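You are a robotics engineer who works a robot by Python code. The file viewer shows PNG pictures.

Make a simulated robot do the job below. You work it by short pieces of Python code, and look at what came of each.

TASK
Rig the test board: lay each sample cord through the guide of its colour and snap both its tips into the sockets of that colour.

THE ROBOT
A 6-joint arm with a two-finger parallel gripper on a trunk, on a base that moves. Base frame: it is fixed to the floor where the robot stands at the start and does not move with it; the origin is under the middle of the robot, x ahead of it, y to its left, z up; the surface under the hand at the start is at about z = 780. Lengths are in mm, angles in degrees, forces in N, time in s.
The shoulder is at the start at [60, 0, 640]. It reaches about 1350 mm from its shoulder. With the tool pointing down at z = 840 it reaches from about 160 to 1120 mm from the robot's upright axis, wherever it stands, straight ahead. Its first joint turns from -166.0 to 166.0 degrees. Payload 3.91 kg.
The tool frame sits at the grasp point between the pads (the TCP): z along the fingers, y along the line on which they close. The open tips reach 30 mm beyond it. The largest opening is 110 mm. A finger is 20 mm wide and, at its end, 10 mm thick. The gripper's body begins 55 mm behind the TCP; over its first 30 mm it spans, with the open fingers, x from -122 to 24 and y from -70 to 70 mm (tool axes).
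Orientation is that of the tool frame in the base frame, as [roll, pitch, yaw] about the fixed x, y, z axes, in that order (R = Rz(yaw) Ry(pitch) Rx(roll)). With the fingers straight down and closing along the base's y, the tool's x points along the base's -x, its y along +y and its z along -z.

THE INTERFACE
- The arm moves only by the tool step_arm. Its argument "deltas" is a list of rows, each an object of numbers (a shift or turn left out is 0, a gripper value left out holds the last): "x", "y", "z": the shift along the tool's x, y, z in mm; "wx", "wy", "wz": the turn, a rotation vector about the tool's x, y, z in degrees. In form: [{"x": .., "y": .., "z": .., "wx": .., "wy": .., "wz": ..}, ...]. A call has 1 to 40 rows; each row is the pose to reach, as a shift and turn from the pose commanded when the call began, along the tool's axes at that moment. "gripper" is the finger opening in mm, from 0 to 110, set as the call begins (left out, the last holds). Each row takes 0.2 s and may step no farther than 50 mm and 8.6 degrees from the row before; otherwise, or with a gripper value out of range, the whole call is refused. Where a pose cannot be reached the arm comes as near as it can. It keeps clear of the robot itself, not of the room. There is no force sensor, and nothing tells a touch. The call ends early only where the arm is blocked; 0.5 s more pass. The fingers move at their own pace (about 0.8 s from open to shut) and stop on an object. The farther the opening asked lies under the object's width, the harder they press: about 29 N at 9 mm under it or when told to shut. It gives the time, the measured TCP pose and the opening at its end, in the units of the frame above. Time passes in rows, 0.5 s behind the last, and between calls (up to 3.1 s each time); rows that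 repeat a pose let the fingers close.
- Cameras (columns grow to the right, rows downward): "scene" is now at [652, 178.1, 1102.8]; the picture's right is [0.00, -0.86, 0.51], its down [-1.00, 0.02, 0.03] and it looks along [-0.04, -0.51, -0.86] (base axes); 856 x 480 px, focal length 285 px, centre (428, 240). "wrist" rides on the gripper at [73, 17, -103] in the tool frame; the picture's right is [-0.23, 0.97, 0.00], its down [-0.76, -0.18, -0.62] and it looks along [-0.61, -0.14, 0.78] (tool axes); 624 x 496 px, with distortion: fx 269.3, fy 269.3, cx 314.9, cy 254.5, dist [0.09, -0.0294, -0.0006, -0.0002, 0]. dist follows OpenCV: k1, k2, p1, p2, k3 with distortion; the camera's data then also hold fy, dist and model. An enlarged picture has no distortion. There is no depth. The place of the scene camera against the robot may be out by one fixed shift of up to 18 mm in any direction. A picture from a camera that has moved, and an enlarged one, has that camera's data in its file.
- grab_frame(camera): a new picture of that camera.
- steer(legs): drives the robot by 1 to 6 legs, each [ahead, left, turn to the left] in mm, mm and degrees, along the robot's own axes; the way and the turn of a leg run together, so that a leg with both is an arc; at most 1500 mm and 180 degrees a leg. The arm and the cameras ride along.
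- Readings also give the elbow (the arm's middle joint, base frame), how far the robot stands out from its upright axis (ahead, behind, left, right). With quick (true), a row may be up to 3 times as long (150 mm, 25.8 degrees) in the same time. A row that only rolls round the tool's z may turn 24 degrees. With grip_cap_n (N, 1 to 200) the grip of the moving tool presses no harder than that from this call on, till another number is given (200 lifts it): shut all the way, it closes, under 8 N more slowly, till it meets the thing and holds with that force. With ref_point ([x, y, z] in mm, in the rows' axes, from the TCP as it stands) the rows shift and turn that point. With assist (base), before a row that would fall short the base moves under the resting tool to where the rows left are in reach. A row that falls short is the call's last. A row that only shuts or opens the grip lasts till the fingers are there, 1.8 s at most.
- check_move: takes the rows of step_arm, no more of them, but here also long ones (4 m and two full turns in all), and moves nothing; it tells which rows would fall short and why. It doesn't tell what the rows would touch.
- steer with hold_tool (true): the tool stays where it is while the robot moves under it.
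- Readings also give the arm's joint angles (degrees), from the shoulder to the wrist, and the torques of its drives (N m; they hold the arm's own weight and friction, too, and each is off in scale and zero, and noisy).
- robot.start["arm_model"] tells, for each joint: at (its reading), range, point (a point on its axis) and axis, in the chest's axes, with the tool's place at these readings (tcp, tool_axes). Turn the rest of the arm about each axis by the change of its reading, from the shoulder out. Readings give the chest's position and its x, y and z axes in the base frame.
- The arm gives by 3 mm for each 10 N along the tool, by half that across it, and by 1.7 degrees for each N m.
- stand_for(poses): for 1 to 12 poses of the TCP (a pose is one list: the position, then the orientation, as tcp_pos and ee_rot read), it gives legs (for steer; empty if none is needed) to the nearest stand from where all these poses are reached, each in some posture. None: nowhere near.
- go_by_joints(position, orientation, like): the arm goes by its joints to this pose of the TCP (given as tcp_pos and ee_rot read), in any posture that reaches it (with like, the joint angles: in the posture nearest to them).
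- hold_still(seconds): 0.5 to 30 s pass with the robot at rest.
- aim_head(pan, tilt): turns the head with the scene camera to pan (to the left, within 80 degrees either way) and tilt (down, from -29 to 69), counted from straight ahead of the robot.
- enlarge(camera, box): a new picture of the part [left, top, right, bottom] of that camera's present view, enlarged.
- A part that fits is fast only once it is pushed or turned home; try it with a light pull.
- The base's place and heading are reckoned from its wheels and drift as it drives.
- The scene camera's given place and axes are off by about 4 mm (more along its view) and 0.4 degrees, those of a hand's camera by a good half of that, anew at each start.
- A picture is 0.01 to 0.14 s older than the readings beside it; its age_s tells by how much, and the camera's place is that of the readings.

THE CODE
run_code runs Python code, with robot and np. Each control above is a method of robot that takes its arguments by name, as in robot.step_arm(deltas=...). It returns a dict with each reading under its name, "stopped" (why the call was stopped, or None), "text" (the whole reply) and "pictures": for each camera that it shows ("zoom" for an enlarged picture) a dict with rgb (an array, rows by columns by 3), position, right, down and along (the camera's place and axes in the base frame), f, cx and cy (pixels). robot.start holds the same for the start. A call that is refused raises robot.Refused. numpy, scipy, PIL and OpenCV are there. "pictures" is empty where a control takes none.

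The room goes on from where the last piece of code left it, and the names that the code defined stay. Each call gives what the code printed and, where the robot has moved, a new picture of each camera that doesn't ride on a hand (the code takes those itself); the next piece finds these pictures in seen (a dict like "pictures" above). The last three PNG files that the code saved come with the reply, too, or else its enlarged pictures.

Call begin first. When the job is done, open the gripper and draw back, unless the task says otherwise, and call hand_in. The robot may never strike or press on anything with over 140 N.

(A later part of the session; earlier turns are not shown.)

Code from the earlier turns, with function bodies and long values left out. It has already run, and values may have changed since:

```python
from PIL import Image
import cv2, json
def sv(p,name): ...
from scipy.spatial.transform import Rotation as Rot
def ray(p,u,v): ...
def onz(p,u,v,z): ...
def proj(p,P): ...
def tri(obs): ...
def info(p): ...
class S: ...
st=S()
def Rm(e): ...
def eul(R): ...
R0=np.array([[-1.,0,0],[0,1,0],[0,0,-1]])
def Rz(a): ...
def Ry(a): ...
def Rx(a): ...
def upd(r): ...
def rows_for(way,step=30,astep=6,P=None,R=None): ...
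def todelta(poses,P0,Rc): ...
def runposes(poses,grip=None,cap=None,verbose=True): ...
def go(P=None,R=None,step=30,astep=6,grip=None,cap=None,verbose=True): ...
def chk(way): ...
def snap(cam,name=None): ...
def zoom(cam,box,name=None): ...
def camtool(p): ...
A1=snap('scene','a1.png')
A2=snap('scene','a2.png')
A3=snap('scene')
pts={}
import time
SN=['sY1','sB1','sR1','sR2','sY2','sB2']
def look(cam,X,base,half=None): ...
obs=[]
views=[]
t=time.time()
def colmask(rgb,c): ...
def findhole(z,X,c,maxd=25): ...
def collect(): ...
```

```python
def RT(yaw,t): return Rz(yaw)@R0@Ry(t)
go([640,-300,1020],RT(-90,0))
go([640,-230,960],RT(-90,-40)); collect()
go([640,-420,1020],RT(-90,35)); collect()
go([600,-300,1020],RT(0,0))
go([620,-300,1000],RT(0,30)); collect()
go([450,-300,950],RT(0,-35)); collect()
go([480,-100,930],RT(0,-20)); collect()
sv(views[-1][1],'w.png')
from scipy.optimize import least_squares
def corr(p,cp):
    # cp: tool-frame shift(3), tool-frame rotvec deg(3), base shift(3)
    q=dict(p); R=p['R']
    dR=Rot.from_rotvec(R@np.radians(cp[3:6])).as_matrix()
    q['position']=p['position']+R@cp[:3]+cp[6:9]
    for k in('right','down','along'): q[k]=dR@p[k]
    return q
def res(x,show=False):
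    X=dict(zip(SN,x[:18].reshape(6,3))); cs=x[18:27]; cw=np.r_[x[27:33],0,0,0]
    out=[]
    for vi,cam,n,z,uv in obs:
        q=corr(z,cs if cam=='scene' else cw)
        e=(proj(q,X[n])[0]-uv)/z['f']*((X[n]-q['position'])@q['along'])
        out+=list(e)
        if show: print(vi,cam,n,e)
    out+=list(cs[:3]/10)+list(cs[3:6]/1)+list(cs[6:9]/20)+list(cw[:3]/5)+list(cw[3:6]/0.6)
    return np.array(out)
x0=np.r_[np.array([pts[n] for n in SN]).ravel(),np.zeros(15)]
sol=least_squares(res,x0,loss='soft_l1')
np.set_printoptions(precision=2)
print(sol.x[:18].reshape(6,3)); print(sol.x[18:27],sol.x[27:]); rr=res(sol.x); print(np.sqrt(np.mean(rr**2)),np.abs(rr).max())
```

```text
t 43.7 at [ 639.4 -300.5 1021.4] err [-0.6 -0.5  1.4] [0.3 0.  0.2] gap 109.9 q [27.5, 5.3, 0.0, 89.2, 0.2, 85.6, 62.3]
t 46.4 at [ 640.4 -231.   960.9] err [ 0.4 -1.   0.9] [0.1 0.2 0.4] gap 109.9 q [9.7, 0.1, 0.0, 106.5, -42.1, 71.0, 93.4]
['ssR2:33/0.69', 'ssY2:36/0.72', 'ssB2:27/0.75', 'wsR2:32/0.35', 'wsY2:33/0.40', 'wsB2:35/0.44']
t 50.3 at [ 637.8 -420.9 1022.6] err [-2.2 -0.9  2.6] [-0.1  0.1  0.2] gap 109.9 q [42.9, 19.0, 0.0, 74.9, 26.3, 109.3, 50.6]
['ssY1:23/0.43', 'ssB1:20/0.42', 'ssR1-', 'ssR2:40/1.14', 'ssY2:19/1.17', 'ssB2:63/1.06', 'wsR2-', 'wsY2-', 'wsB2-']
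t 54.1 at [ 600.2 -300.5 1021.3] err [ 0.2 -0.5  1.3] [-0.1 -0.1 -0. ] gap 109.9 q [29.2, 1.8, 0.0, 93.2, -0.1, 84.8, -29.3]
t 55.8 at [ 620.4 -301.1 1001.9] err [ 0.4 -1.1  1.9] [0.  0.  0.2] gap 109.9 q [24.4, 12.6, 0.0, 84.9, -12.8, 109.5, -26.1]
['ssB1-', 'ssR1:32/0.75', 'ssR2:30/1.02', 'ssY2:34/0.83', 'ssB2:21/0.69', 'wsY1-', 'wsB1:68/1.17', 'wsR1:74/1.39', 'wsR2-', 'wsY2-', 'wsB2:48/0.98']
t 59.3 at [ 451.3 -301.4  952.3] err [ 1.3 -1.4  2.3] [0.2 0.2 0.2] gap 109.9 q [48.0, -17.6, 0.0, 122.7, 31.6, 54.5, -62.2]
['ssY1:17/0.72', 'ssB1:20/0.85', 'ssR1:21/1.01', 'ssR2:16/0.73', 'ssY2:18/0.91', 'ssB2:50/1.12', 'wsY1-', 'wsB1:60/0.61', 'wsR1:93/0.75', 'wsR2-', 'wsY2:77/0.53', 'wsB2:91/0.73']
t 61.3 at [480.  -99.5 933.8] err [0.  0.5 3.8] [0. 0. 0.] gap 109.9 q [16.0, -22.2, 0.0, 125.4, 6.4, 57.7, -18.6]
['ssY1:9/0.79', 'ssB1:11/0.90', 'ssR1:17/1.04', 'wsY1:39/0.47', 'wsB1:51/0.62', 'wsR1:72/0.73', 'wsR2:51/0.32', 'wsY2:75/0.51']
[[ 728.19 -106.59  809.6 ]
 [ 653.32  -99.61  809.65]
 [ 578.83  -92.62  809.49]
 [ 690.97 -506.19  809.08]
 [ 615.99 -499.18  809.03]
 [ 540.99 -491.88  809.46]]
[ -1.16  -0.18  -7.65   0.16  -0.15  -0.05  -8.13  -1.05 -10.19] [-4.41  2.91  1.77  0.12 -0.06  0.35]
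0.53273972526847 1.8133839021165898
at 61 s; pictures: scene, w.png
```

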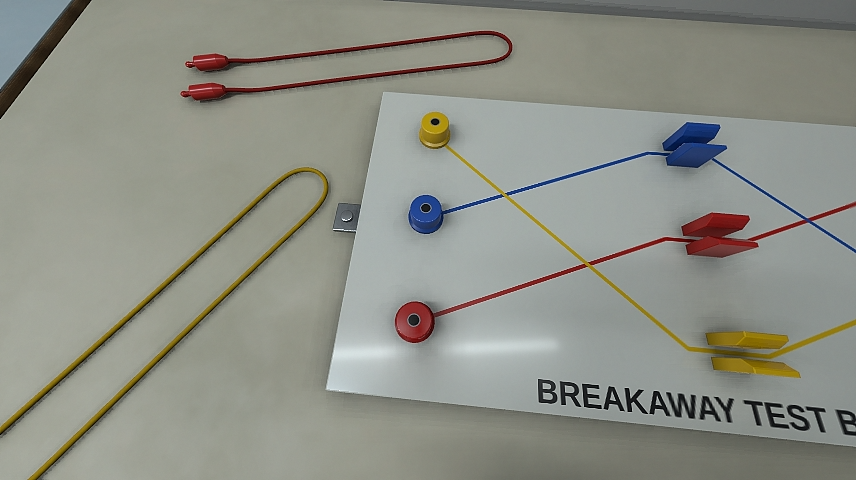

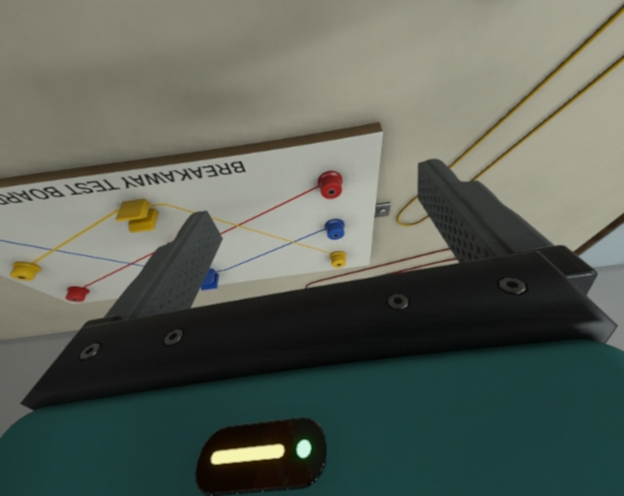

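```python
CS=sol.x[18:27].copy(); CW=np.r_[sol.x[27:33],0,0,0]
SK=dict(zip(SN,sol.x[:18].reshape(6,3).copy()))
for n in SN: SK[n][2]=809.4
st.P=st.P+np.array([-0.2,-0.8,1.8])
def C(p): return corr(p,CS if p['cam']=='scene' else CW)
def toolcam(p):
    # camera in tool frame (nominal mount + correction)
    q=C(p); return q
# wrist mount in tool frame from all views
ps=[];ax=[]
for s,w in views:
    ps.append(w['Rm'].T@(w['position']-w['Pm'])); ax.append(w['Rm'].T@np.array([w['right'],w['down'],w['along']]).T)
WP=np.mean(ps,0); WA=Rot.from_matrix(np.array(ax)).mean().as_matrix(); print(WP,np.std(ps,0)); print(WA.T)
ps=[];ax=[]
for s,w in views:
    Rw=np.array([w['right'],w['down'],w['along']]).T@WA.T; Pw=w['position']-Rw@WP
    ps.append(Rw.T@(s['position']-Pw)); print(Pw-w['P'],Pw-w['Pm'],ps[-1])
def wt(p,cw=None):
    # wrist picture with camera in tool frame
    cw=CW if cw is None else cw
    q=dict(p); A=Rot.from_rotvec(np.radians(cw[3:6])).as_matrix()@WA
    q['position']=WP+cw[:3]; q['right'],q['down'],q['along']=A.T; return q
za=zoom('wrist',[170,190,274,273]); zb=zoom('wrist',[390,140,494,223])
ims=[]
for z in(za,zb):
    im=z['rgb'].copy()
    for cw,col in((CW,(0,255,0)),(np.zeros(9),(255,0,0))):
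        for P in [(x,y,zz) for x in(-10,10) for y in(-55,55) for zz in (30,0)]:
            uv=proj(wt(z,cw),np.array(P,float))[0]; cv2.circle(im,(int(uv[0]),int(uv[1])),4,col,1)
    ims.append(im)
Image.fromarray(np.hstack(ims)).save('f.png')
for n,o in dict(c1=[(A1,386,101),(A2,183,102.5),(A3,88,259),(views[-1][0],384,92)],c2=[(A1,363,347),(A2,160,346),(views[-1][0],327,390)],c3=[(A2,670,395),(A3,658,269),(views[8][0],181,116)],c4=[(A2,693,149),(A3,556,45),(views[8][0],129,386)]).items():
    print(n,tri([(C(a),b,c) for a,b,c in o]))
```

```text
[  73.06   17.52 -102.44] [0.94 0.98 0.65]
[[-0.23  0.97  0.  ]
 [-0.76 -0.18 -0.62]
 [-0.61 -0.14  0.78]]
[-0.1  -1.7   2.22] [ 0.3  -1.3   0.22] [-109.47    1.23  -20.66]
[-0.2  -0.29  1.61] [ 0.1   1.11 -0.99] [-110.63   -0.66  -21.5 ]
[-0.48  0.33  2.73] [0.12 0.43 0.83] [-110.01   -0.33  -19.93]
[-0.48  0.33  2.73] [0.12 0.43 0.83] [-110.01   -0.33  -19.93]
[-0.    0.52  2.17] [0.8  1.42 0.27] [-108.87    0.59  -20.78]
[1.37 0.18 1.97] [1.47 1.18 0.27] [-108.72    1.53  -21.3 ]
[-1.3  -0.42  1.78] [-0.7  -0.52  0.98] [-110.13    1.23  -20.91]
[-1.94 -1.15  2.25] [-1.14  0.35  0.15] [-109.41    1.53  -20.79]
[ 1.63 -0.47  2.1 ] [ 1.43 -0.27 -0.2 ] [-111.13   -0.07  -20.73]
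[ 0.57 -0.99  0.99] [0.17 0.01 0.09] [-109.83   -0.28  -20.95]
[ 0.01 -0.14  1.37] [ 2.21  0.76 -1.23] [-109.87   -0.54  -22.14]
[ 1.23 -1.4   0.63] [ 0.83 -0.3  -1.27] [-108.29    1.06  -21.37]
[-0.42 -0.36  1.61] [-1.72  1.04 -0.69] [-110.22    0.05  -21.13]
[-1.27  0.82  2.57] [-1.27  0.32 -1.23] [-110.21   -0.45  -20.85]
c1 (array([777.15, -61.74, 792.74]), [0.19, 0.69, 0.42, 0.1])
c2 (array([538.63, -39.69, 792.61]), [0.66, 0.26, 0.46])
c3 (array([ 491.94, -537.03,  792.45]), [0.77, 0.18, 0.69])
c4 (array([ 731.85, -562.03,  789.75]), [0.64, 0.63, 0.43])
at 61 s; pictures: f.png
```

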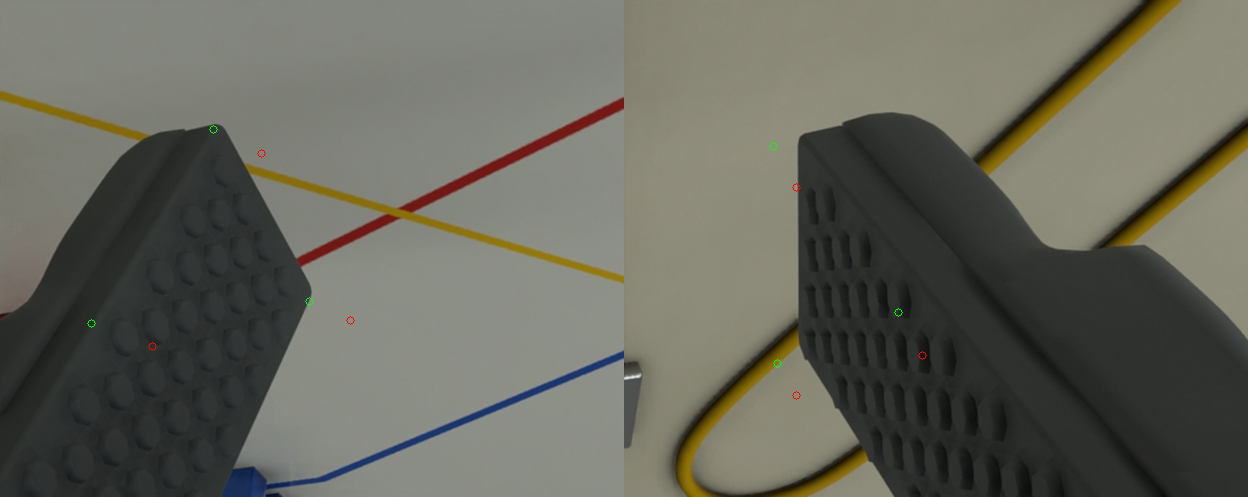

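```python
def sup(r,side):
    so=r['stands out']; b=r['robot x, y, heading']; P=st.P
    return so[0]+b[0]-P[0] if side=='ahead' else so[3]-b[1]+P[1]
go([560,-300,1000],RT(0,-50))
for t in (40,30):
    go(R=RT(0,-(90-t)),verbose=False)
    fing=30*np.cos(np.radians(t))+10*np.sin(np.radians(t))
    for pan,tilt in ((0,0),(-45,0),(-60,0),(-78,0),(-78,15)):
        r=robot.aim_head(pan=pan,tilt=tilt); print('t',t,'pan',pan,tilt,'support',round(sup(r,'ahead'),1),'finger',round(fing,1),r['head pan, tilt'],r['stands out'])
for t in (50,60,75):
    go(R=RT(0,-(90-t)),verbose=False)
    fing=30*np.cos(np.radians(t))+10*np.sin(np.radians(t))
    for pan,tilt in ((-78,0),(-78,15)):
        r=robot.aim_head(pan=pan,tilt=tilt); print('t',t,'pan',pan,tilt,'support',round(sup(r,'ahead'),1),'finger',round(fing,1),r['head pan, tilt'],r['stands out'])
robot.aim_head(pan=0,tilt=0)
go([560,-400,1020],RT(90,0))
for a in (90,75,65,60,55,50):
    r=go(R=RT(90,90-a),verbose=False)
    print('alpha',a,'support',round(sup(r,'right'),1),'finger',round(30*np.cos(np.radians(a))+10*np.sin(np.radians(a)),1),r['joint angles'])
go([560,-300,1020],RT(0,0))
```

```text
t 63.6 at [ 559.5 -300.6 1000.1] err [-0.5 -0.6  0.1] [0.19 0.   0.43] gap 109.9 q [41.4, -12.8, 0.0, 117.6, 47.2, 44.2, -67.5]
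t 40 pan 0 0 support 46.4 finger 29.4 [0.1, 0.1] [608.0, 305.0, 305.0, 373.0]
t 40 pan -45 0 support 45.4 finger 29.4 [-44.9, 0.1] [607.0, 305.0, 305.0, 386.0]
t 40 pan -60 0 support 35.4 finger 29.4 [-60.0, 0.1] [597.0, 305.0, 305.0, 393.0]
t 40 pan -78 0 support 28.4 finger 29.4 [-78.0, 0.1] [590.0, 305.0, 305.0, 392.0]
t 40 pan -78 15 support 28.4 finger 29.4 [-78.0, 15.1] [590.0, 305.0, 305.0, 399.0]
t 30 pan 0 0 support 29.4 finger 31.0 [-0.1, 0.0] [591.0, 305.0, 305.0, 370.0]
t 30 pan -45 0 support 29.4 finger 31.0 [-45.1, 0.0] [591.0, 305.0, 305.0, 386.0]
t 30 pan -60 0 support 29.4 finger 31.0 [-59.9, 0.0] [591.0, 305.0, 305.0, 392.0]
t 30 pan -78 0 support 29.4 finger 31.0 [-78.0, 0.0] [591.0, 305.0, 305.0, 391.0]
t 30 pan -78 15 support 29.4 finger 31.0 [-78.0, 14.9] [591.0, 305.0, 305.0, 398.0]
t 50 pan -78 0 support 44.4 finger 26.9 [-78.0, 0.1] [606.0, 305.0, 305.0, 391.0]
t 50 pan -78 15 support 31.4 finger 26.9 [-78.0, 14.9] [593.0, 305.0, 305.0, 397.0]
t 60 pan -78 0 support 68.4 finger 23.7 [-78.0, 0.1] [630.0, 305.0, 305.0, 391.0]
t 60 pan -78 15 support 55.4 finger 23.7 [-78.0, 14.9] [617.0, 305.0, 305.0, 398.0]
t 75 pan -78 0 support 100.4 finger 17.4 [-78.0, -0.1] [662.0, 305.0, 305.0, 391.0]
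t 75 pan -78 15 support 89.4 finger 17.4 [-78.0, 15.1] [651.0, 305.0, 305.0, 397.0]
t 94.7 at [ 561.2 -400.3 1019.5] err [ 1.2 -0.3 -0.5] [0.1 0.  0.2] gap 109.9 q [38.7, 4.0, 0.0, 90.8, 0.0, 85.1, -128.8]
alpha 90 support 99.4 finger 10.0 [38.7, 4.1, 0.0, 90.8, -0.1, 85.2, -128.8]
alpha 75 support 66.4 finger 17.4 [34.8, 1.0, 0.0, 94.9, -12.6, 75.8, -122.6]
alpha 65 support 41.4 finger 21.7 [32.2, -0.8, 0.0, 98.2, -22.1, 70.0, -116.8]
alpha 60 support 29.4 finger 23.7 [30.9, -1.4, 0.0, 99.7, -27.5, 67.8, -113.3]
alpha 55 support 23.4 finger 25.4 [29.5, -2.1, 0.0, 101.5, -33.1, 65.6, -109.9]
alpha 50 support 25.4 finger 26.9 [28.3, -2.8, 0.0, 103.4, -38.9, 63.4, -105.5]
t 103.4 at [ 560.2 -299.  1019.4] err [ 0.2  1.  -0.6] [-0.1 -0.1 -0.1] gap 109.9 q [31.0, -1.5, 0.0, 97.0, 0.0, 84.3, -30.9]
at 103 s; pictures: scene
```

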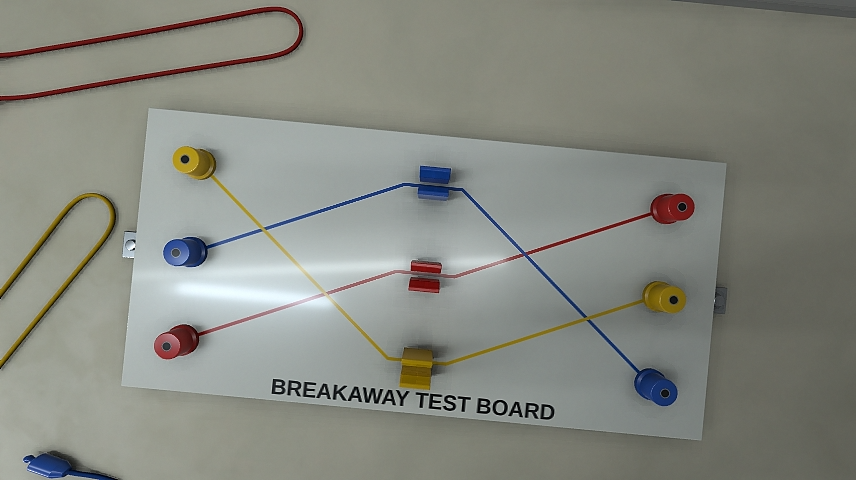

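```python
def zat(cam,X,halfmm=45,name=None,base=None):
    b=base or snap(cam); cb=C(b); uv=proj(cb,X)[0]; H,W=b['rgb'].shape[:2]
    hw=max(W/12,b['f']*halfmm/((X-cb['position'])@cb['along'])); hw=min(hw,W/2); hh=hw*H/W
    u=np.clip(uv[0],hw,W-hw); v=np.clip(uv[1],hh,H-hh)
    return zoom(cam,[u-hw,v-hh,u+hw,v+hh],name)
go([700,110,930],RT(0,0))
X=np.array([803,108,785.])
Za=zat('scene',X,70,'z1.png')
go([600,110,930]); Zb=zat('scene',X,70,'z2.png')
go([700,230,930]); Zc=zat('scene',X,70,'z3.png')
```

```text
t 107.6 at [699.2 109.3 928.3] err [-0.8 -0.7 -1.7] [-0.1 -0.1 -0. ] gap 109.9 q [-9.8, 5.5, 0.0, 98.7, 0.0, 75.6, 9.8]
t 109.0 at [599.3 110.4 929. ] err [-0.7  0.4 -1. ] [-0.1 -0.1 -0. ] gap 109.9 q [-11.6, -3.7, 0.0, 108.9, -0.1, 74.7, 11.6]
t 110.7 at [698.4 231.6 930.1] err [-1.6  1.6  0.1] [-0.2  0.1  0. ] gap 109.9 q [-20.0, 8.4, 0.0, 94.9, -0.1, 76.6, 20.0]
at 111 s; pictures: scene, z1.png, z2.png, z3.png
```

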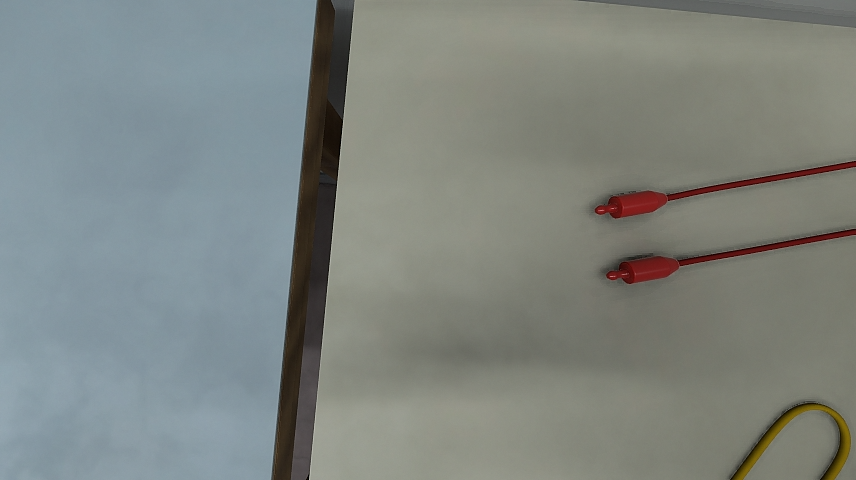

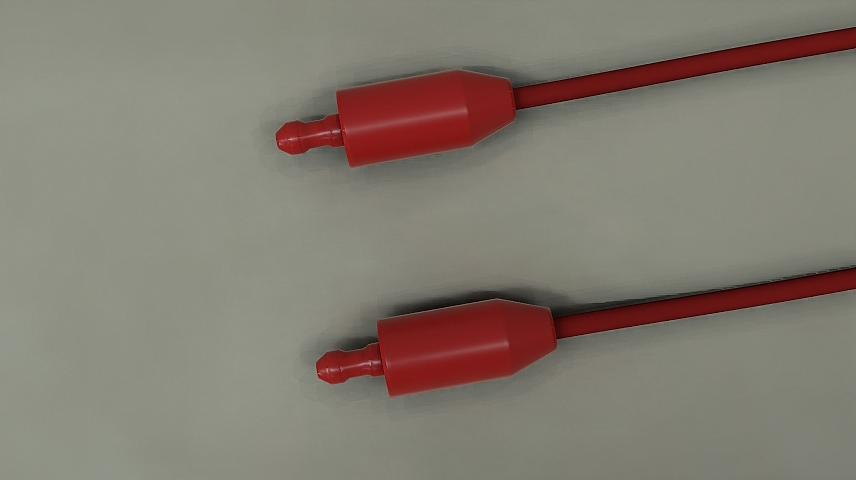

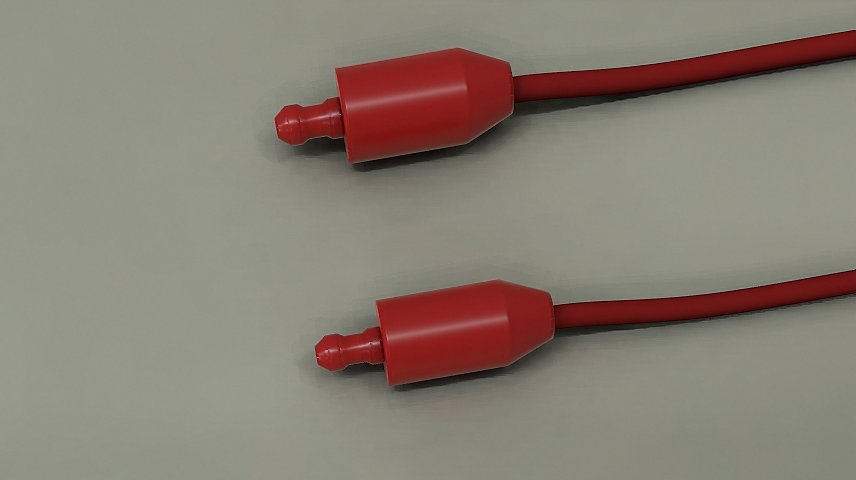

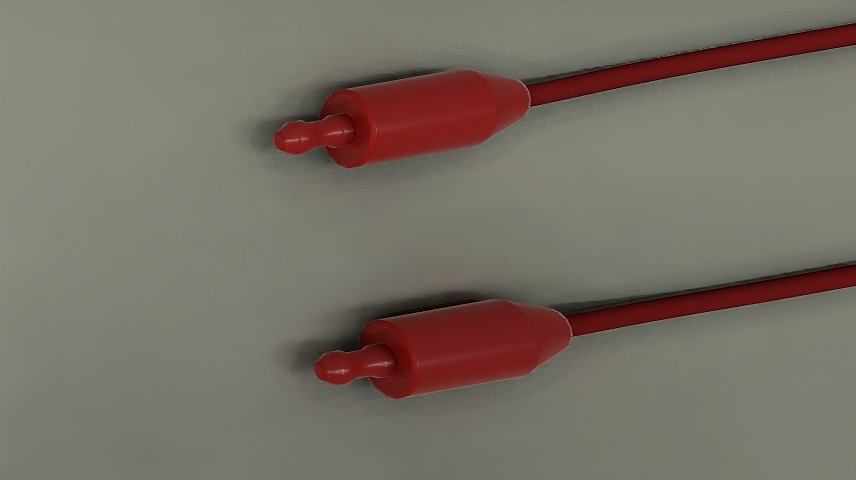

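```python
a,b,c=C(Za),C(Zb),C(Zc)
T1,e=tri([(a,276,140),(b,276,127),(c,278,140)]); print(T1,e)
T2,e=tri([(a,316,370),(b,315,355),(c,319,370)]); print(T2,e)
zz=(T1[2]+T2[2])/2
for nm,pp in dict(r1=[(276,140),(336,91),(351,167),(458,69),(473,146),(510,80),(516,120),(292,121),(297,154),(700,52),(704,74)],r2=[(316,370),(377,320),(390,396),(498,298),(511,375),(550,308),(557,348)]).items():
    Q=np.array([onz(a,u,v,zz) for u,v in pp]); sh=(Q[1]+Q[2])/2; md=(Q[3]+Q[4])/2; bk=(Q[5]+Q[6])/2
    print(nm,'tip',Q[0],'shoulder',sh,'mid',md,'back',bk,'dia',np.linalg.norm(Q[1]-Q[2]),np.linalg.norm(Q[3]-Q[4]),np.linalg.norm(Q[5]-Q[6]),'len',np.linalg.norm(Q[0]-sh),np.linalg.norm(sh-md),np.linalg.norm(md-bk))
    if len(Q)>7: print(np.linalg.norm(Q[7]-Q[8]),np.linalg.norm(Q[9]-Q[10]))
go([480,170,930],RT(0,0))
go([355,180,930],RT(0,0))
Ya=zat('scene',np.array([462,178,783.]),80,'z1.png')
go([355,40,930],RT(0,0))
Ba=zat('scene',np.array([447,38,783.]),80,'z2.png')
Yb=zat('scene',np.array([462,178,783.]),80,'z3.png')
```

```text
[819.34 132.79 784.93] [0.15, 0.16, 0.13]
[781.76 126.27 785.19] [0.06, 0.13, 0.13]
r1 tip [819.39 132.9  785.06] shoulder [821.2  121.86 785.06] mid [824.74 101.89 785.06] back [825.97  94.11 785.06] dia 12.684220987407322 12.849321830716336 6.626158864981077 len 11.189948269118009 20.28012202593045 7.876212097038404
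5.464317946581594 3.6651387438465
r2 tip [781.77 126.33 785.06] shoulder [783.73 115.29 785.06] mid [787.25  95.5  785.06] back [788.65  87.48 785.06] dia 12.607860138439428 12.773528550107097 6.643370738003514 len 11.209839576622002 20.105228941355833 8.139907399601036
t 112.8 at [479.7 169.9 930.2] err [-0.3 -0.1  0.2] [-0.1 -0.1 -0. ] gap 109.9 q [-22.1, -13.2, 0.0, 117.6, -0.1, 75.5, 22.2]
t 114.2 at [353.6 179.3 931.3] err [-1.4 -0.7  1.3] [-0.2 -0.1 -0. ] gap 109.9 q [-31.5, -24.3, 0.0, 125.8, -0.2, 78.4, 31.5]
t 115.8 at [354.1  40.6 930.4] err [-0.9  0.6  0.4] [-0.  0.  0.] gap 109.9 q [-7.6, -29.4, 0.0, 128.7, 0.1, 80.7, 7.6]
at 116 s; pictures: scene, z1.png, z2.png, z3.png
```

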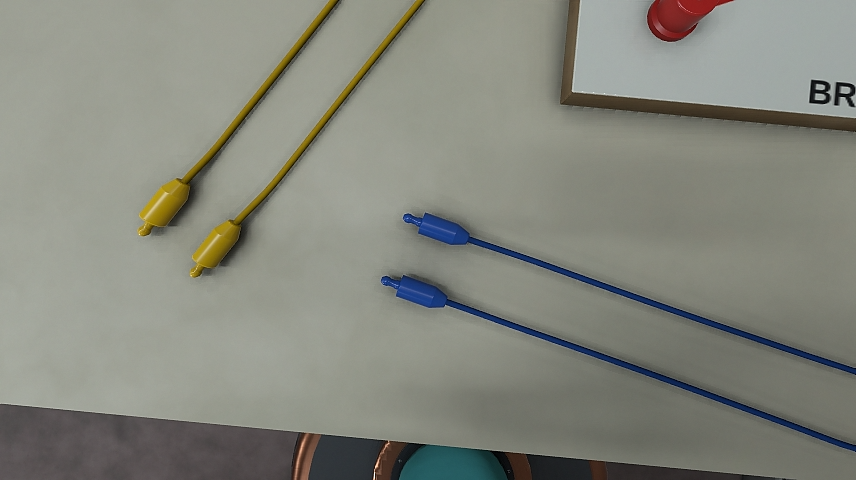

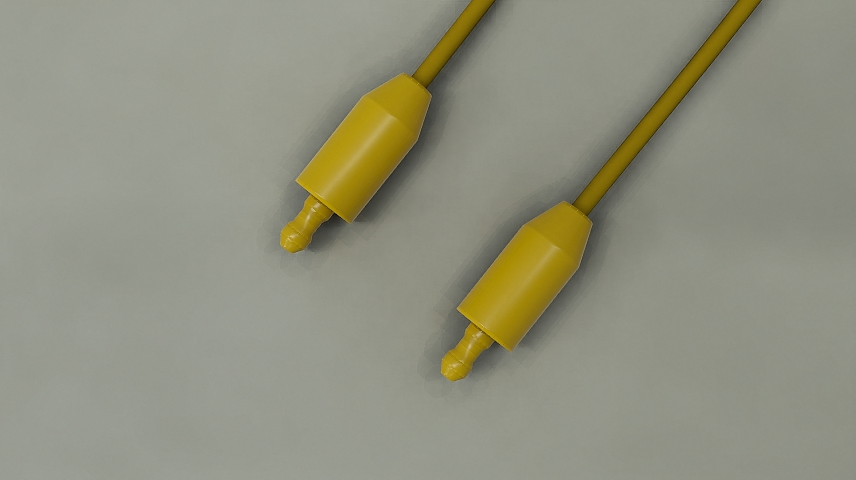

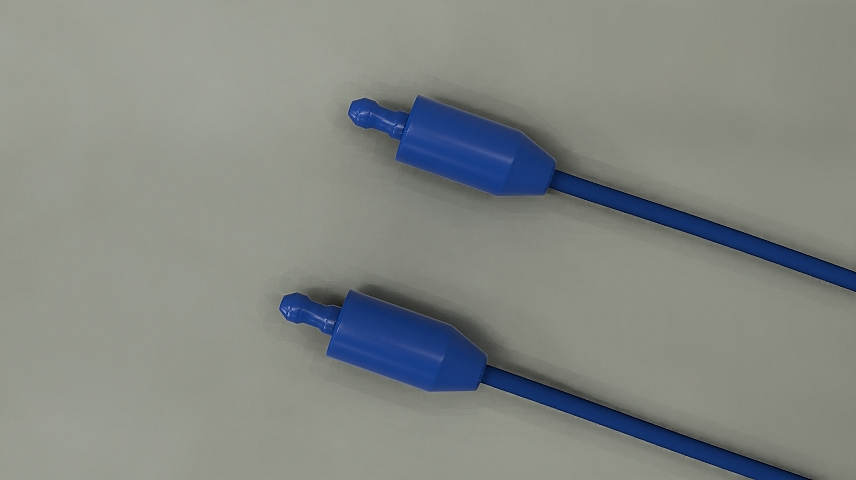

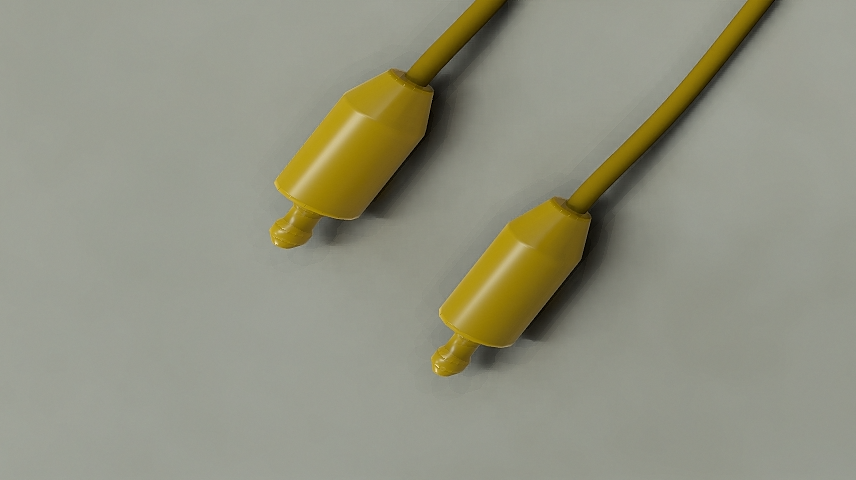

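```python
ZP=785.0
def plugfrom(p,tip,s1,s2,m1,m2,z=ZP):
    Q=np.array([onz(p,u,v,z) for u,v in (tip,s1,s2,m1,m2)]); sh=(Q[1]+Q[2])/2; md=(Q[3]+Q[4])/2
    h=Q[0]-md; h/=np.linalg.norm(h)
    print('shoulder',sh,'dir',h,'az',np.degrees(np.arctan2(h[1],h[0])),'dia',np.linalg.norm(Q[1]-Q[2]),np.linalg.norm(Q[0]-sh),np.linalg.norm(sh-md))
    return sh,h
PL={}
PL['r1']=plugfrom(C(Za),(276,140),(336,91),(351,167),(458,69),(473,146))
PL['r2']=plugfrom(C(Za),(316,370),(377,320),(390,396),(498,298),(511,375))
PL['y1']=plugfrom(C(Ya),(285,249),(295,181),(352,223),(362,95),(418,139))
PL['y2']=plugfrom(C(Ya),(447,379),(456,309),(511,351),(523,224),(579,267))
PL['b1']=plugfrom(C(Ba),(349,108),(418,95),(396,160),(522,131),(499,196))
PL['b2']=plugfrom(C(Ba),(280,302),(349,289),(326,355),(453,325),(430,391))
print(tri([(C(Ya),285,249),(C(Yb),282,243)]),tri([(C(Ya),447,379),(C(Yb),442,371)]))
print('back edge',[onz(C(A1),*uv,779) for uv in((720,0),(856,11))],[onz(C(A2),*uv,779) for uv in((600,0),(856,23))],[onz(C(A3),*uv,779) for uv in((0,143),(316,0))])
go([500,-120,1100],RT(0,0))
A5=snap('scene','a5.png')
```

```text
shoulder [821.21 121.87 785.  ] dir [-0.17  0.99  0.  ] az 99.77763419841018 dia 12.689012082536543 11.194174946239201 20.287782251493642
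shoulder [783.73 115.3  785.  ] dir [-0.18  0.98  0.  ] az 100.08564143638613 dia 12.612622390481338 11.214073767105406 20.11282310614899
shoulder [468.96 197.34 785.  ] dir [-0.78  0.62  0.  ] az 141.58537441022048 dia 13.108148893935583 11.239499383857014 19.989693866712557
shoulder [445.29 167.71 785.  ] dir [-0.79  0.61  0.  ] az 142.0813933333567 dia 12.803376343779806 11.299012357717391 20.024522297578837
shoulder [468.07  41.92 785.  ] dir [0.33 0.95 0.  ] az 71.03252078724783 dia 12.682316545002276 11.308933380442674 20.246456783640095
shoulder [432.15  54.75 785.  ] dir [0.33 0.94 0.  ] az 70.89503525963082 dia 12.898120140882915 11.243215688694741 20.318855829447894
(array([460.85, 204.67, 783.61]), [0.57, 0.57]) (array([436.78, 174.43, 783.92]), [0.69, 0.69])
back edge [array([ 887.85, -400.93,  779.  ]), array([ 876.94, -540.35,  779.  ])] [array([ 888.23, -477.45,  779.  ]), array([ 864.8 , -739.27,  779.  ])] [array([932.87, -27.62, 779.  ]), array([ 897.49, -380.8 ,  779.  ])]
t 118.4 at [ 499.2 -121.4 1100.4] err [-0.8 -1.4  0.4] [-0.1 -0.   0. ] gap 109.9 q [15.5, -13.1, 0.0, 99.7, 0.1, 93.4, -15.4]
at 118 s; pictures: scene, a5.png
```

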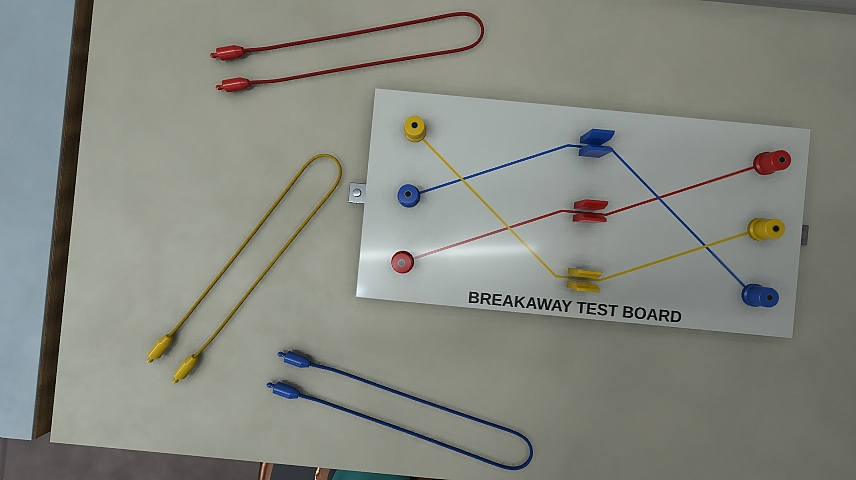

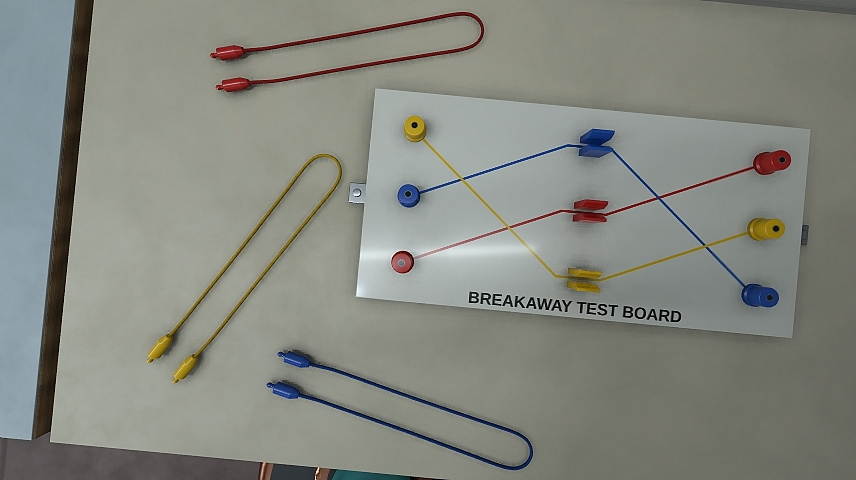

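```python
def grip(g,n=1,cap=None,verbose=True):
    return runposes([(st.P.copy(),st.R.copy())]*n,grip=g,cap=cap,verbose=verbose)
ims=[];FZ={}
for g in (0,13,28):
    grip(g,2)
    z=zoom('wrist',[262,160,366,243]); FZ[g]=(z,st.last['finger_gap'])
    im=z['rgb'].copy(); gp=st.last['finger_gap']
    for P in [(x,y,zz) for x in(-10,10) for y in(-gp/2,gp/2) for zz in (30,15)]:
        uv=proj(wt(z),np.array(P,float))[0]; cv2.circle(im,(int(uv[0]),int(uv[1])),3,(0,255,0),1)
    ims.append(im)
    Image.fromarray(im).save('g%d.png'%g)
```

```text
t 119.8 at [ 498.7 -122.8 1100.9] err [-1.3 -2.8  0.9] [ 0.1  0.2 -0. ] gap 0.1 q [15.4, -13.0, 0.0, 99.6, 0.0, 93.5, -15.4]
t 120.6 at [ 501.5 -120.8 1100.2] err [ 1.5 -0.8  0.2] [ 0.2  0.2 -0. ] gap 13.0 q [15.3, -13.0, 0.0, 99.6, 0.0, 93.6, -15.3]
t 121.4 at [ 501.3 -121.1 1100.2] err [ 1.3 -1.1  0.2] [ 0.1 -0.3  0.1] gap 28.1 q [15.4, -13.2, 0.0, 99.7, 0.1, 93.2, -15.4]
at 121 s; pictures: scene, g0.png, g13.png, g28.png
```

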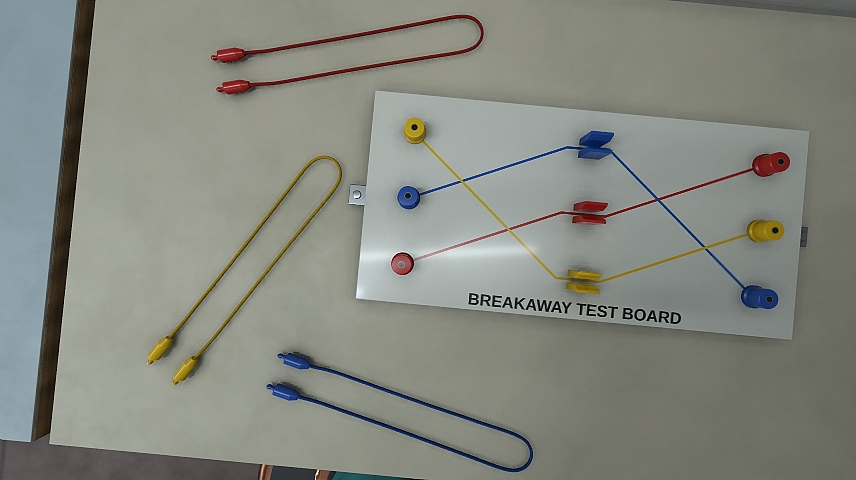

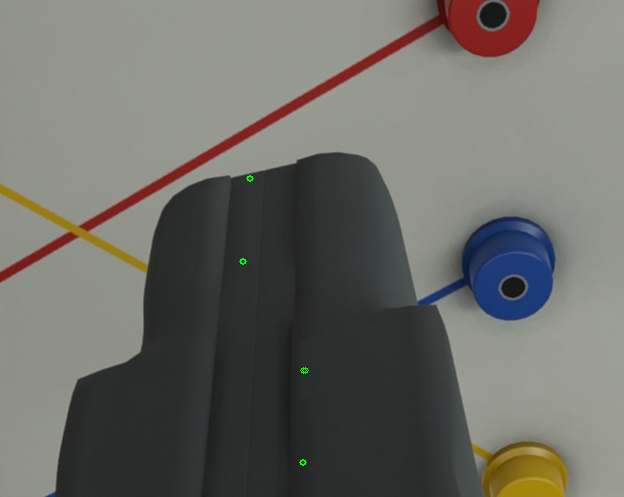

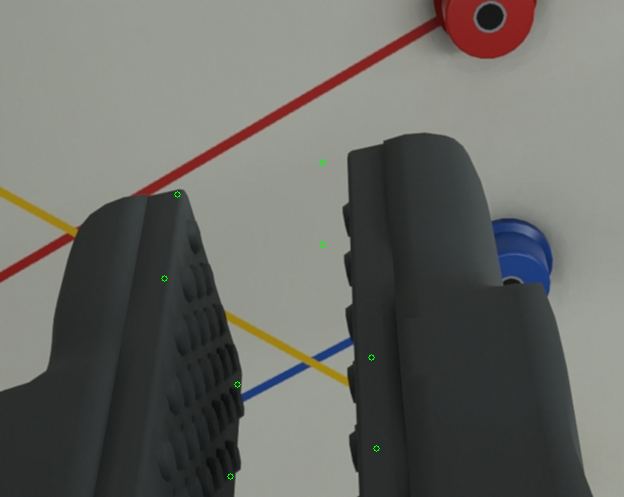

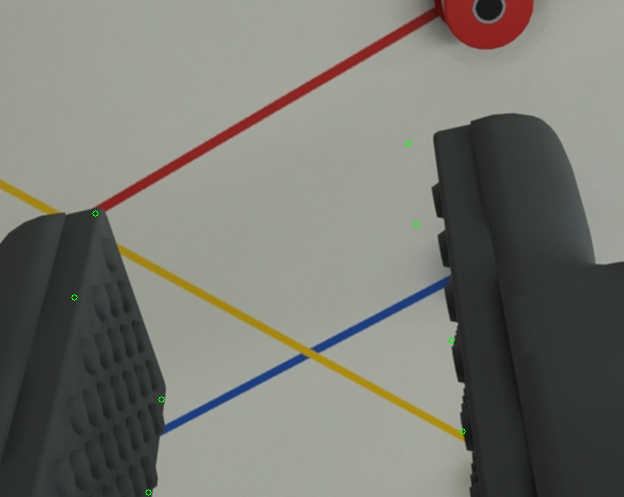

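```python
fobs=[(FZ[13][0],13.0,-1,(185,190)),(FZ[13][0],13.0,1,(349,152)),(FZ[28][0],28.1,-1,(103,208)),(FZ[28][0],28.1,1,(434,132)),(za,109.9,-1,(222,124)),(zb,109.9,1,(175,134))]
def res2(x):
    out=list(res(x[:33])); cw=np.r_[x[27:33],0,0,0]; dl,dx,dz=x[33:36]
    for z,g,s,uv in fobs:
        P=np.array([10+dx,s*(g/2+dl),30+dz]); q=wt(z,cw)
        out+=list(2*(proj(q,P)[0]-uv)/z['f']*140)
    out+=[dx/0.7,dz/0.7]
    return np.array(out)
sol2=least_squares(res2,np.r_[sol.x,0.7,0,0],loss='soft_l1')
print(sol2.x[:18].reshape(6,3)); print(sol2.x[18:27],sol2.x[27:33],sol2.x[33:]); rr=res2(sol2.x); print(np.sqrt(np.mean(rr**2)),rr[-14:])
CS=sol2.x[18:27].copy(); CW=np.r_[sol2.x[27:33],0,0,0]
SK=dict(zip(SN,sol2.x[:18].reshape(6,3).copy()))
ZT=778.6; TP=35
def pickpose(sh,h,back=18,dz=0,t=TP):
    az=np.degrees(np.arctan2(h[1],h[0])); R=RT(az-180,t)
    cor=sh-back*h; cor[2]=ZT+dz
    return cor-R@np.array([-10,0,30.]),R
Pp,Rp=pickpose(*PL['r1']); print(Pp,eul(Rp))
print(chk([(Pp+[0,0,150],Rp),(Pp,Rp),(Pp+[0,0,150],Rp),(SK['sR1']+[0,15,120],RT(-90,-55)),(SK['sR1']+[0,15,25],RT(-90,-55))]))
for n in('sR2','sY2','sB2'):
    print(n,chk([(SK[n]+[0,0,200],RT(60,-55)),(SK[n]+[0,-15,100],RT(85,-55)),(SK[n]+[0,-15,25],RT(85,-55))]))
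```

```text
[[ 728.37 -106.64  809.91]
 [ 653.52  -99.63  809.96]
 [ 578.97  -92.68  809.72]
 [ 691.06 -506.31  809.19]
 [ 616.03 -499.29  809.16]
 [ 541.03 -491.97  809.71]]
[-1.23 -0.28 -7.69  0.15 -0.14 -0.03 -8.02 -1.08 -9.96] [-4.27  1.04  1.15 -0.08 -0.06  0.28] [0.88 0.13 0.26]
0.551524556637888 [-0.32 -0.11 -0.28  0.11 -0.36 -0.05 -0.11  0.25 -0.29 -0.01 -0.27  0.36  0.19  0.37]
[825.8   95.24 808.91] [180.   -35.    99.78]
every row is in reach
sR2 every row is in reach
sY2 every row is in reach
sB2 would fall short: row 2 (row 2: the arm would meet the robot's body; short by 4.0 mm and 1.0 degrees; another posture of the arm reaches the last pose; with assist the robot looks for a place from which the rows are in reach)
at 121 s; pictures: scene
```

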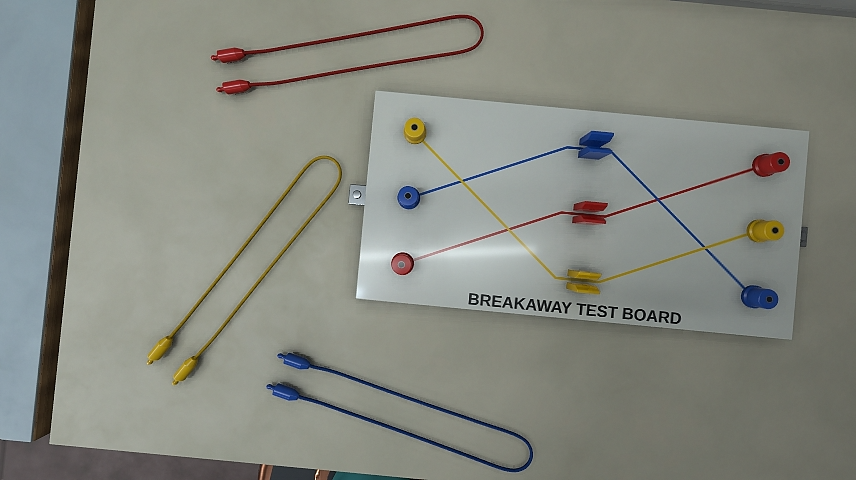

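```python
r=robot.aim_head(pan=-78,tilt=15); print(r['head pan, tilt'])
r=go(Pp+[-60,0,150],Rp,grip=28); print(r['stands out'])
r=go(Pp+[0,0,60],Rp); print(r['stands out'])
w=snap('wrist','w.png')
def plugpts(sh,h):
    n=np.cross([0,0,1.],h); n/=np.linalg.norm(n)
    return [sh+11.2*h,sh+6.4*n,sh-6.4*n,sh-20*h+6.4*n,sh-20*h-6.4*n,sh-28*h]
def mark(z,Ps,name,q=None,col=(0,255,0)):
    im=z['rgb'].copy(); q=q or C(z)
    for P in Ps:
        uv=proj(q,np.array(P,float))[0]; cv2.circle(im,(int(round(uv[0])),int(round(uv[1]))),3,col,1)
    Image.fromarray(im).save(name)
z=zat('wrist',PL['r1'][0]-10*PL['r1'][1],40); mark(z,plugpts(*PL['r1']),'z1.png')
```

```text
[-78.1, 15.0]
t 126.8 at [764.7  93.9 959.3] err [-1.1  -1.34  0.39] [-0.15  0.31  0.25] gap 28.1 q [1.6, 12.9, 0.0, 89.9, 34.1, 86.1, 73.2]
[836.0, 305.0, 305.0, 305.0]
t 128.1 at [825.7  95.5 870.9] err [-0.1   0.26  1.99] [-0.04  0.24  0.29] gap 28.1 q [1.5, 20.5, 0.0, 88.8, 34.7, 80.7, 69.5]
[903.0, 304.0, 305.0, 305.0]
at 128 s; pictures: scene, w.png, z1.png
```

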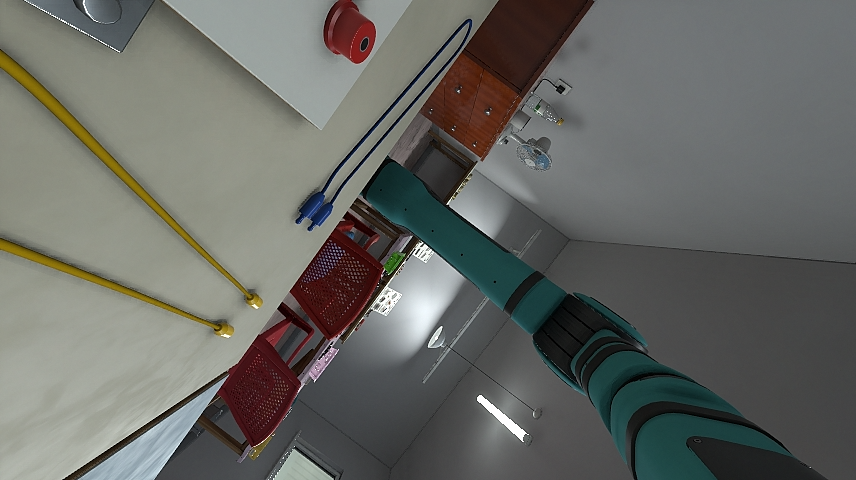

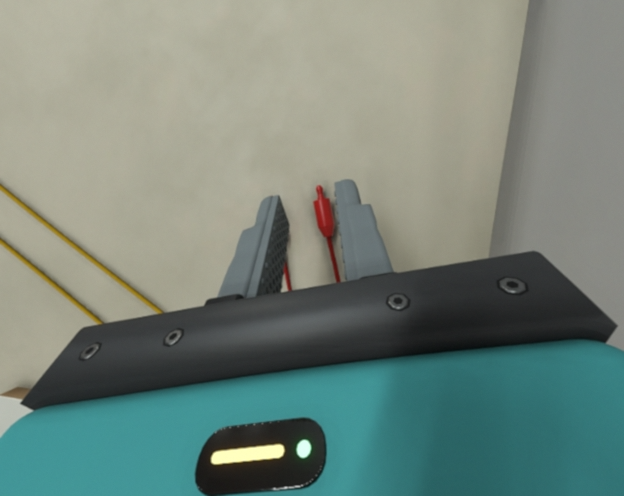

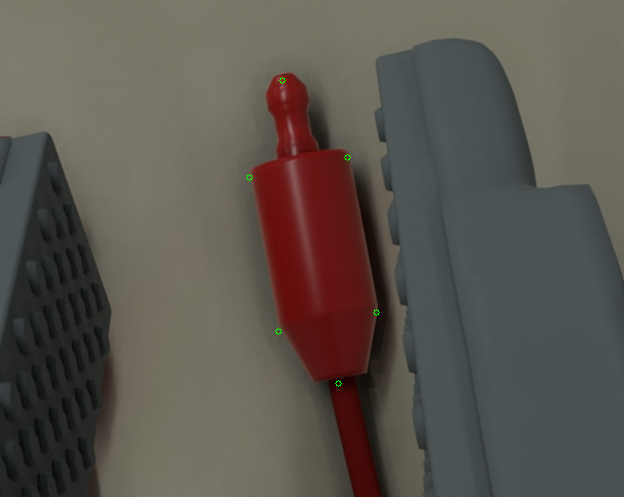

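```python
go(Pp+[0,0,10],step=15)
z=zoom('wrist',[262,160,366,243]); mark(z,plugpts(*PL['r1']),'z1.png')
print(st.last['joint torques'])
go(Pp+[0,0,3],step=5); print(st.last['joint torques'])
go(Pp+[0,0,0],step=3); print(st.last['joint torques'])
z=zoom('wrist',[262,160,366,243]); mark(z,plugpts(*PL['r1']),'z2.png')
```

```text
t 129.3 at [825.4  94.9 817.9] err [-0.4  -0.34 -1.01] [-0.04  0.24  0.19] gap 28.1 q [1.5, 21.9, 0.0, 92.2, 35.2, 76.7, 66.7]
[0.07, -43.08, -1.33, -20.61, 0.63, 0.4, 0.16]
t 130.0 at [825.6  94.8 811.5] err [-0.2  -0.44 -0.41] [-0.04  0.24  0.19] gap 28.1 q [1.5, 22.1, 0.0, 92.7, 35.3, 76.1, 66.3]
[-0.09, -42.23, -1.84, -19.87, 0.74, 0.38, 0.08]
t 130.5 at [824.7  94.9 810.2] err [-1.1  -0.34  1.29] [-0.13  0.14  0.14] gap 28.1 q [1.5, 22.1, 0.0, 92.8, 35.3, 75.9, 66.2]
[0.9, -40.45, -1.33, -18.3, 0.48, 0.28, 0.23]
at 130 s; pictures: scene, z1.png, z2.png
```

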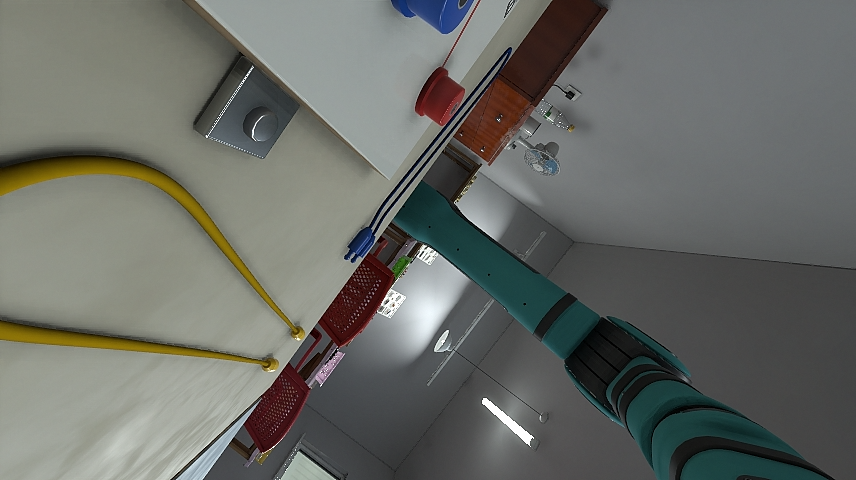

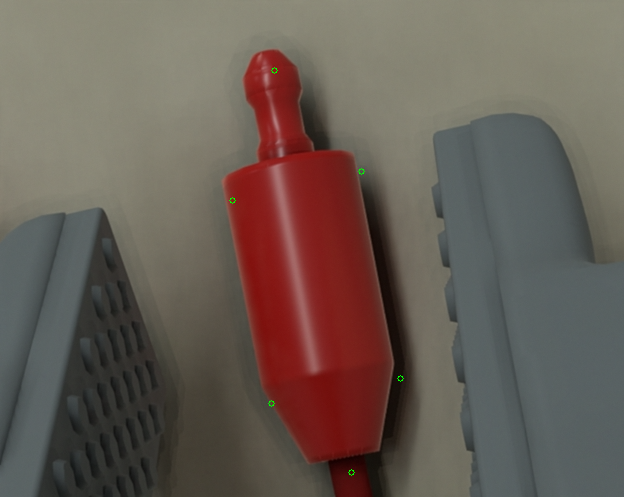

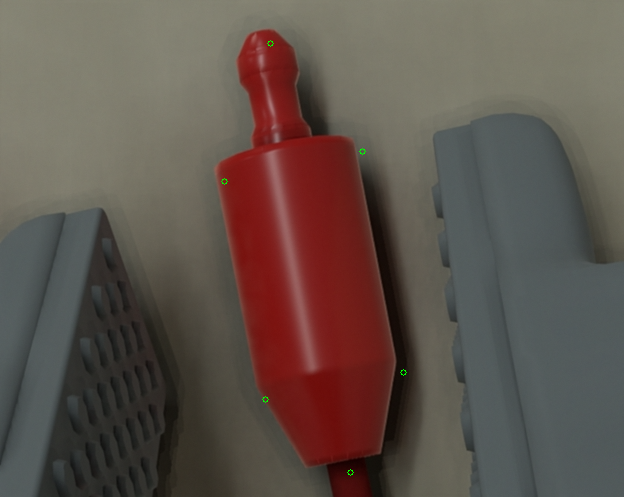

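```python
grip(0,2); print(st.last['joint torques'])
G0=zoom('wrist',[262,160,366,243],'z1.png')
go(st.P+[0,0,40],step=10); print(st.last['joint torques'])
G1=zoom('wrist',[262,160,366,243],'z2.png')
```

```text
t 131.2 at [825.2  94.8 810.1] err [-0.6  -0.44  1.19] [-0.03  0.16  0.34] gap 11.7 q [1.5, 22.2, 0.0, 92.8, 35.4, 75.9, 66.1]
[0.7, -39.25, -1.15, -18.07, 0.18, 0.55, 0.23]
t 132.5 at [824.9  96.  850. ] err [-0.9   0.76  1.09] [-0.13  0.14  0.24] gap 11.6 q [1.5, 20.9, 0.0, 90.3, 34.8, 79.0, 68.5]
[0.6, -41.31, -1.08, -21.47, 0.88, 0.45, 0.18]
at 132 s; pictures: scene, z1.png, z2.png
```

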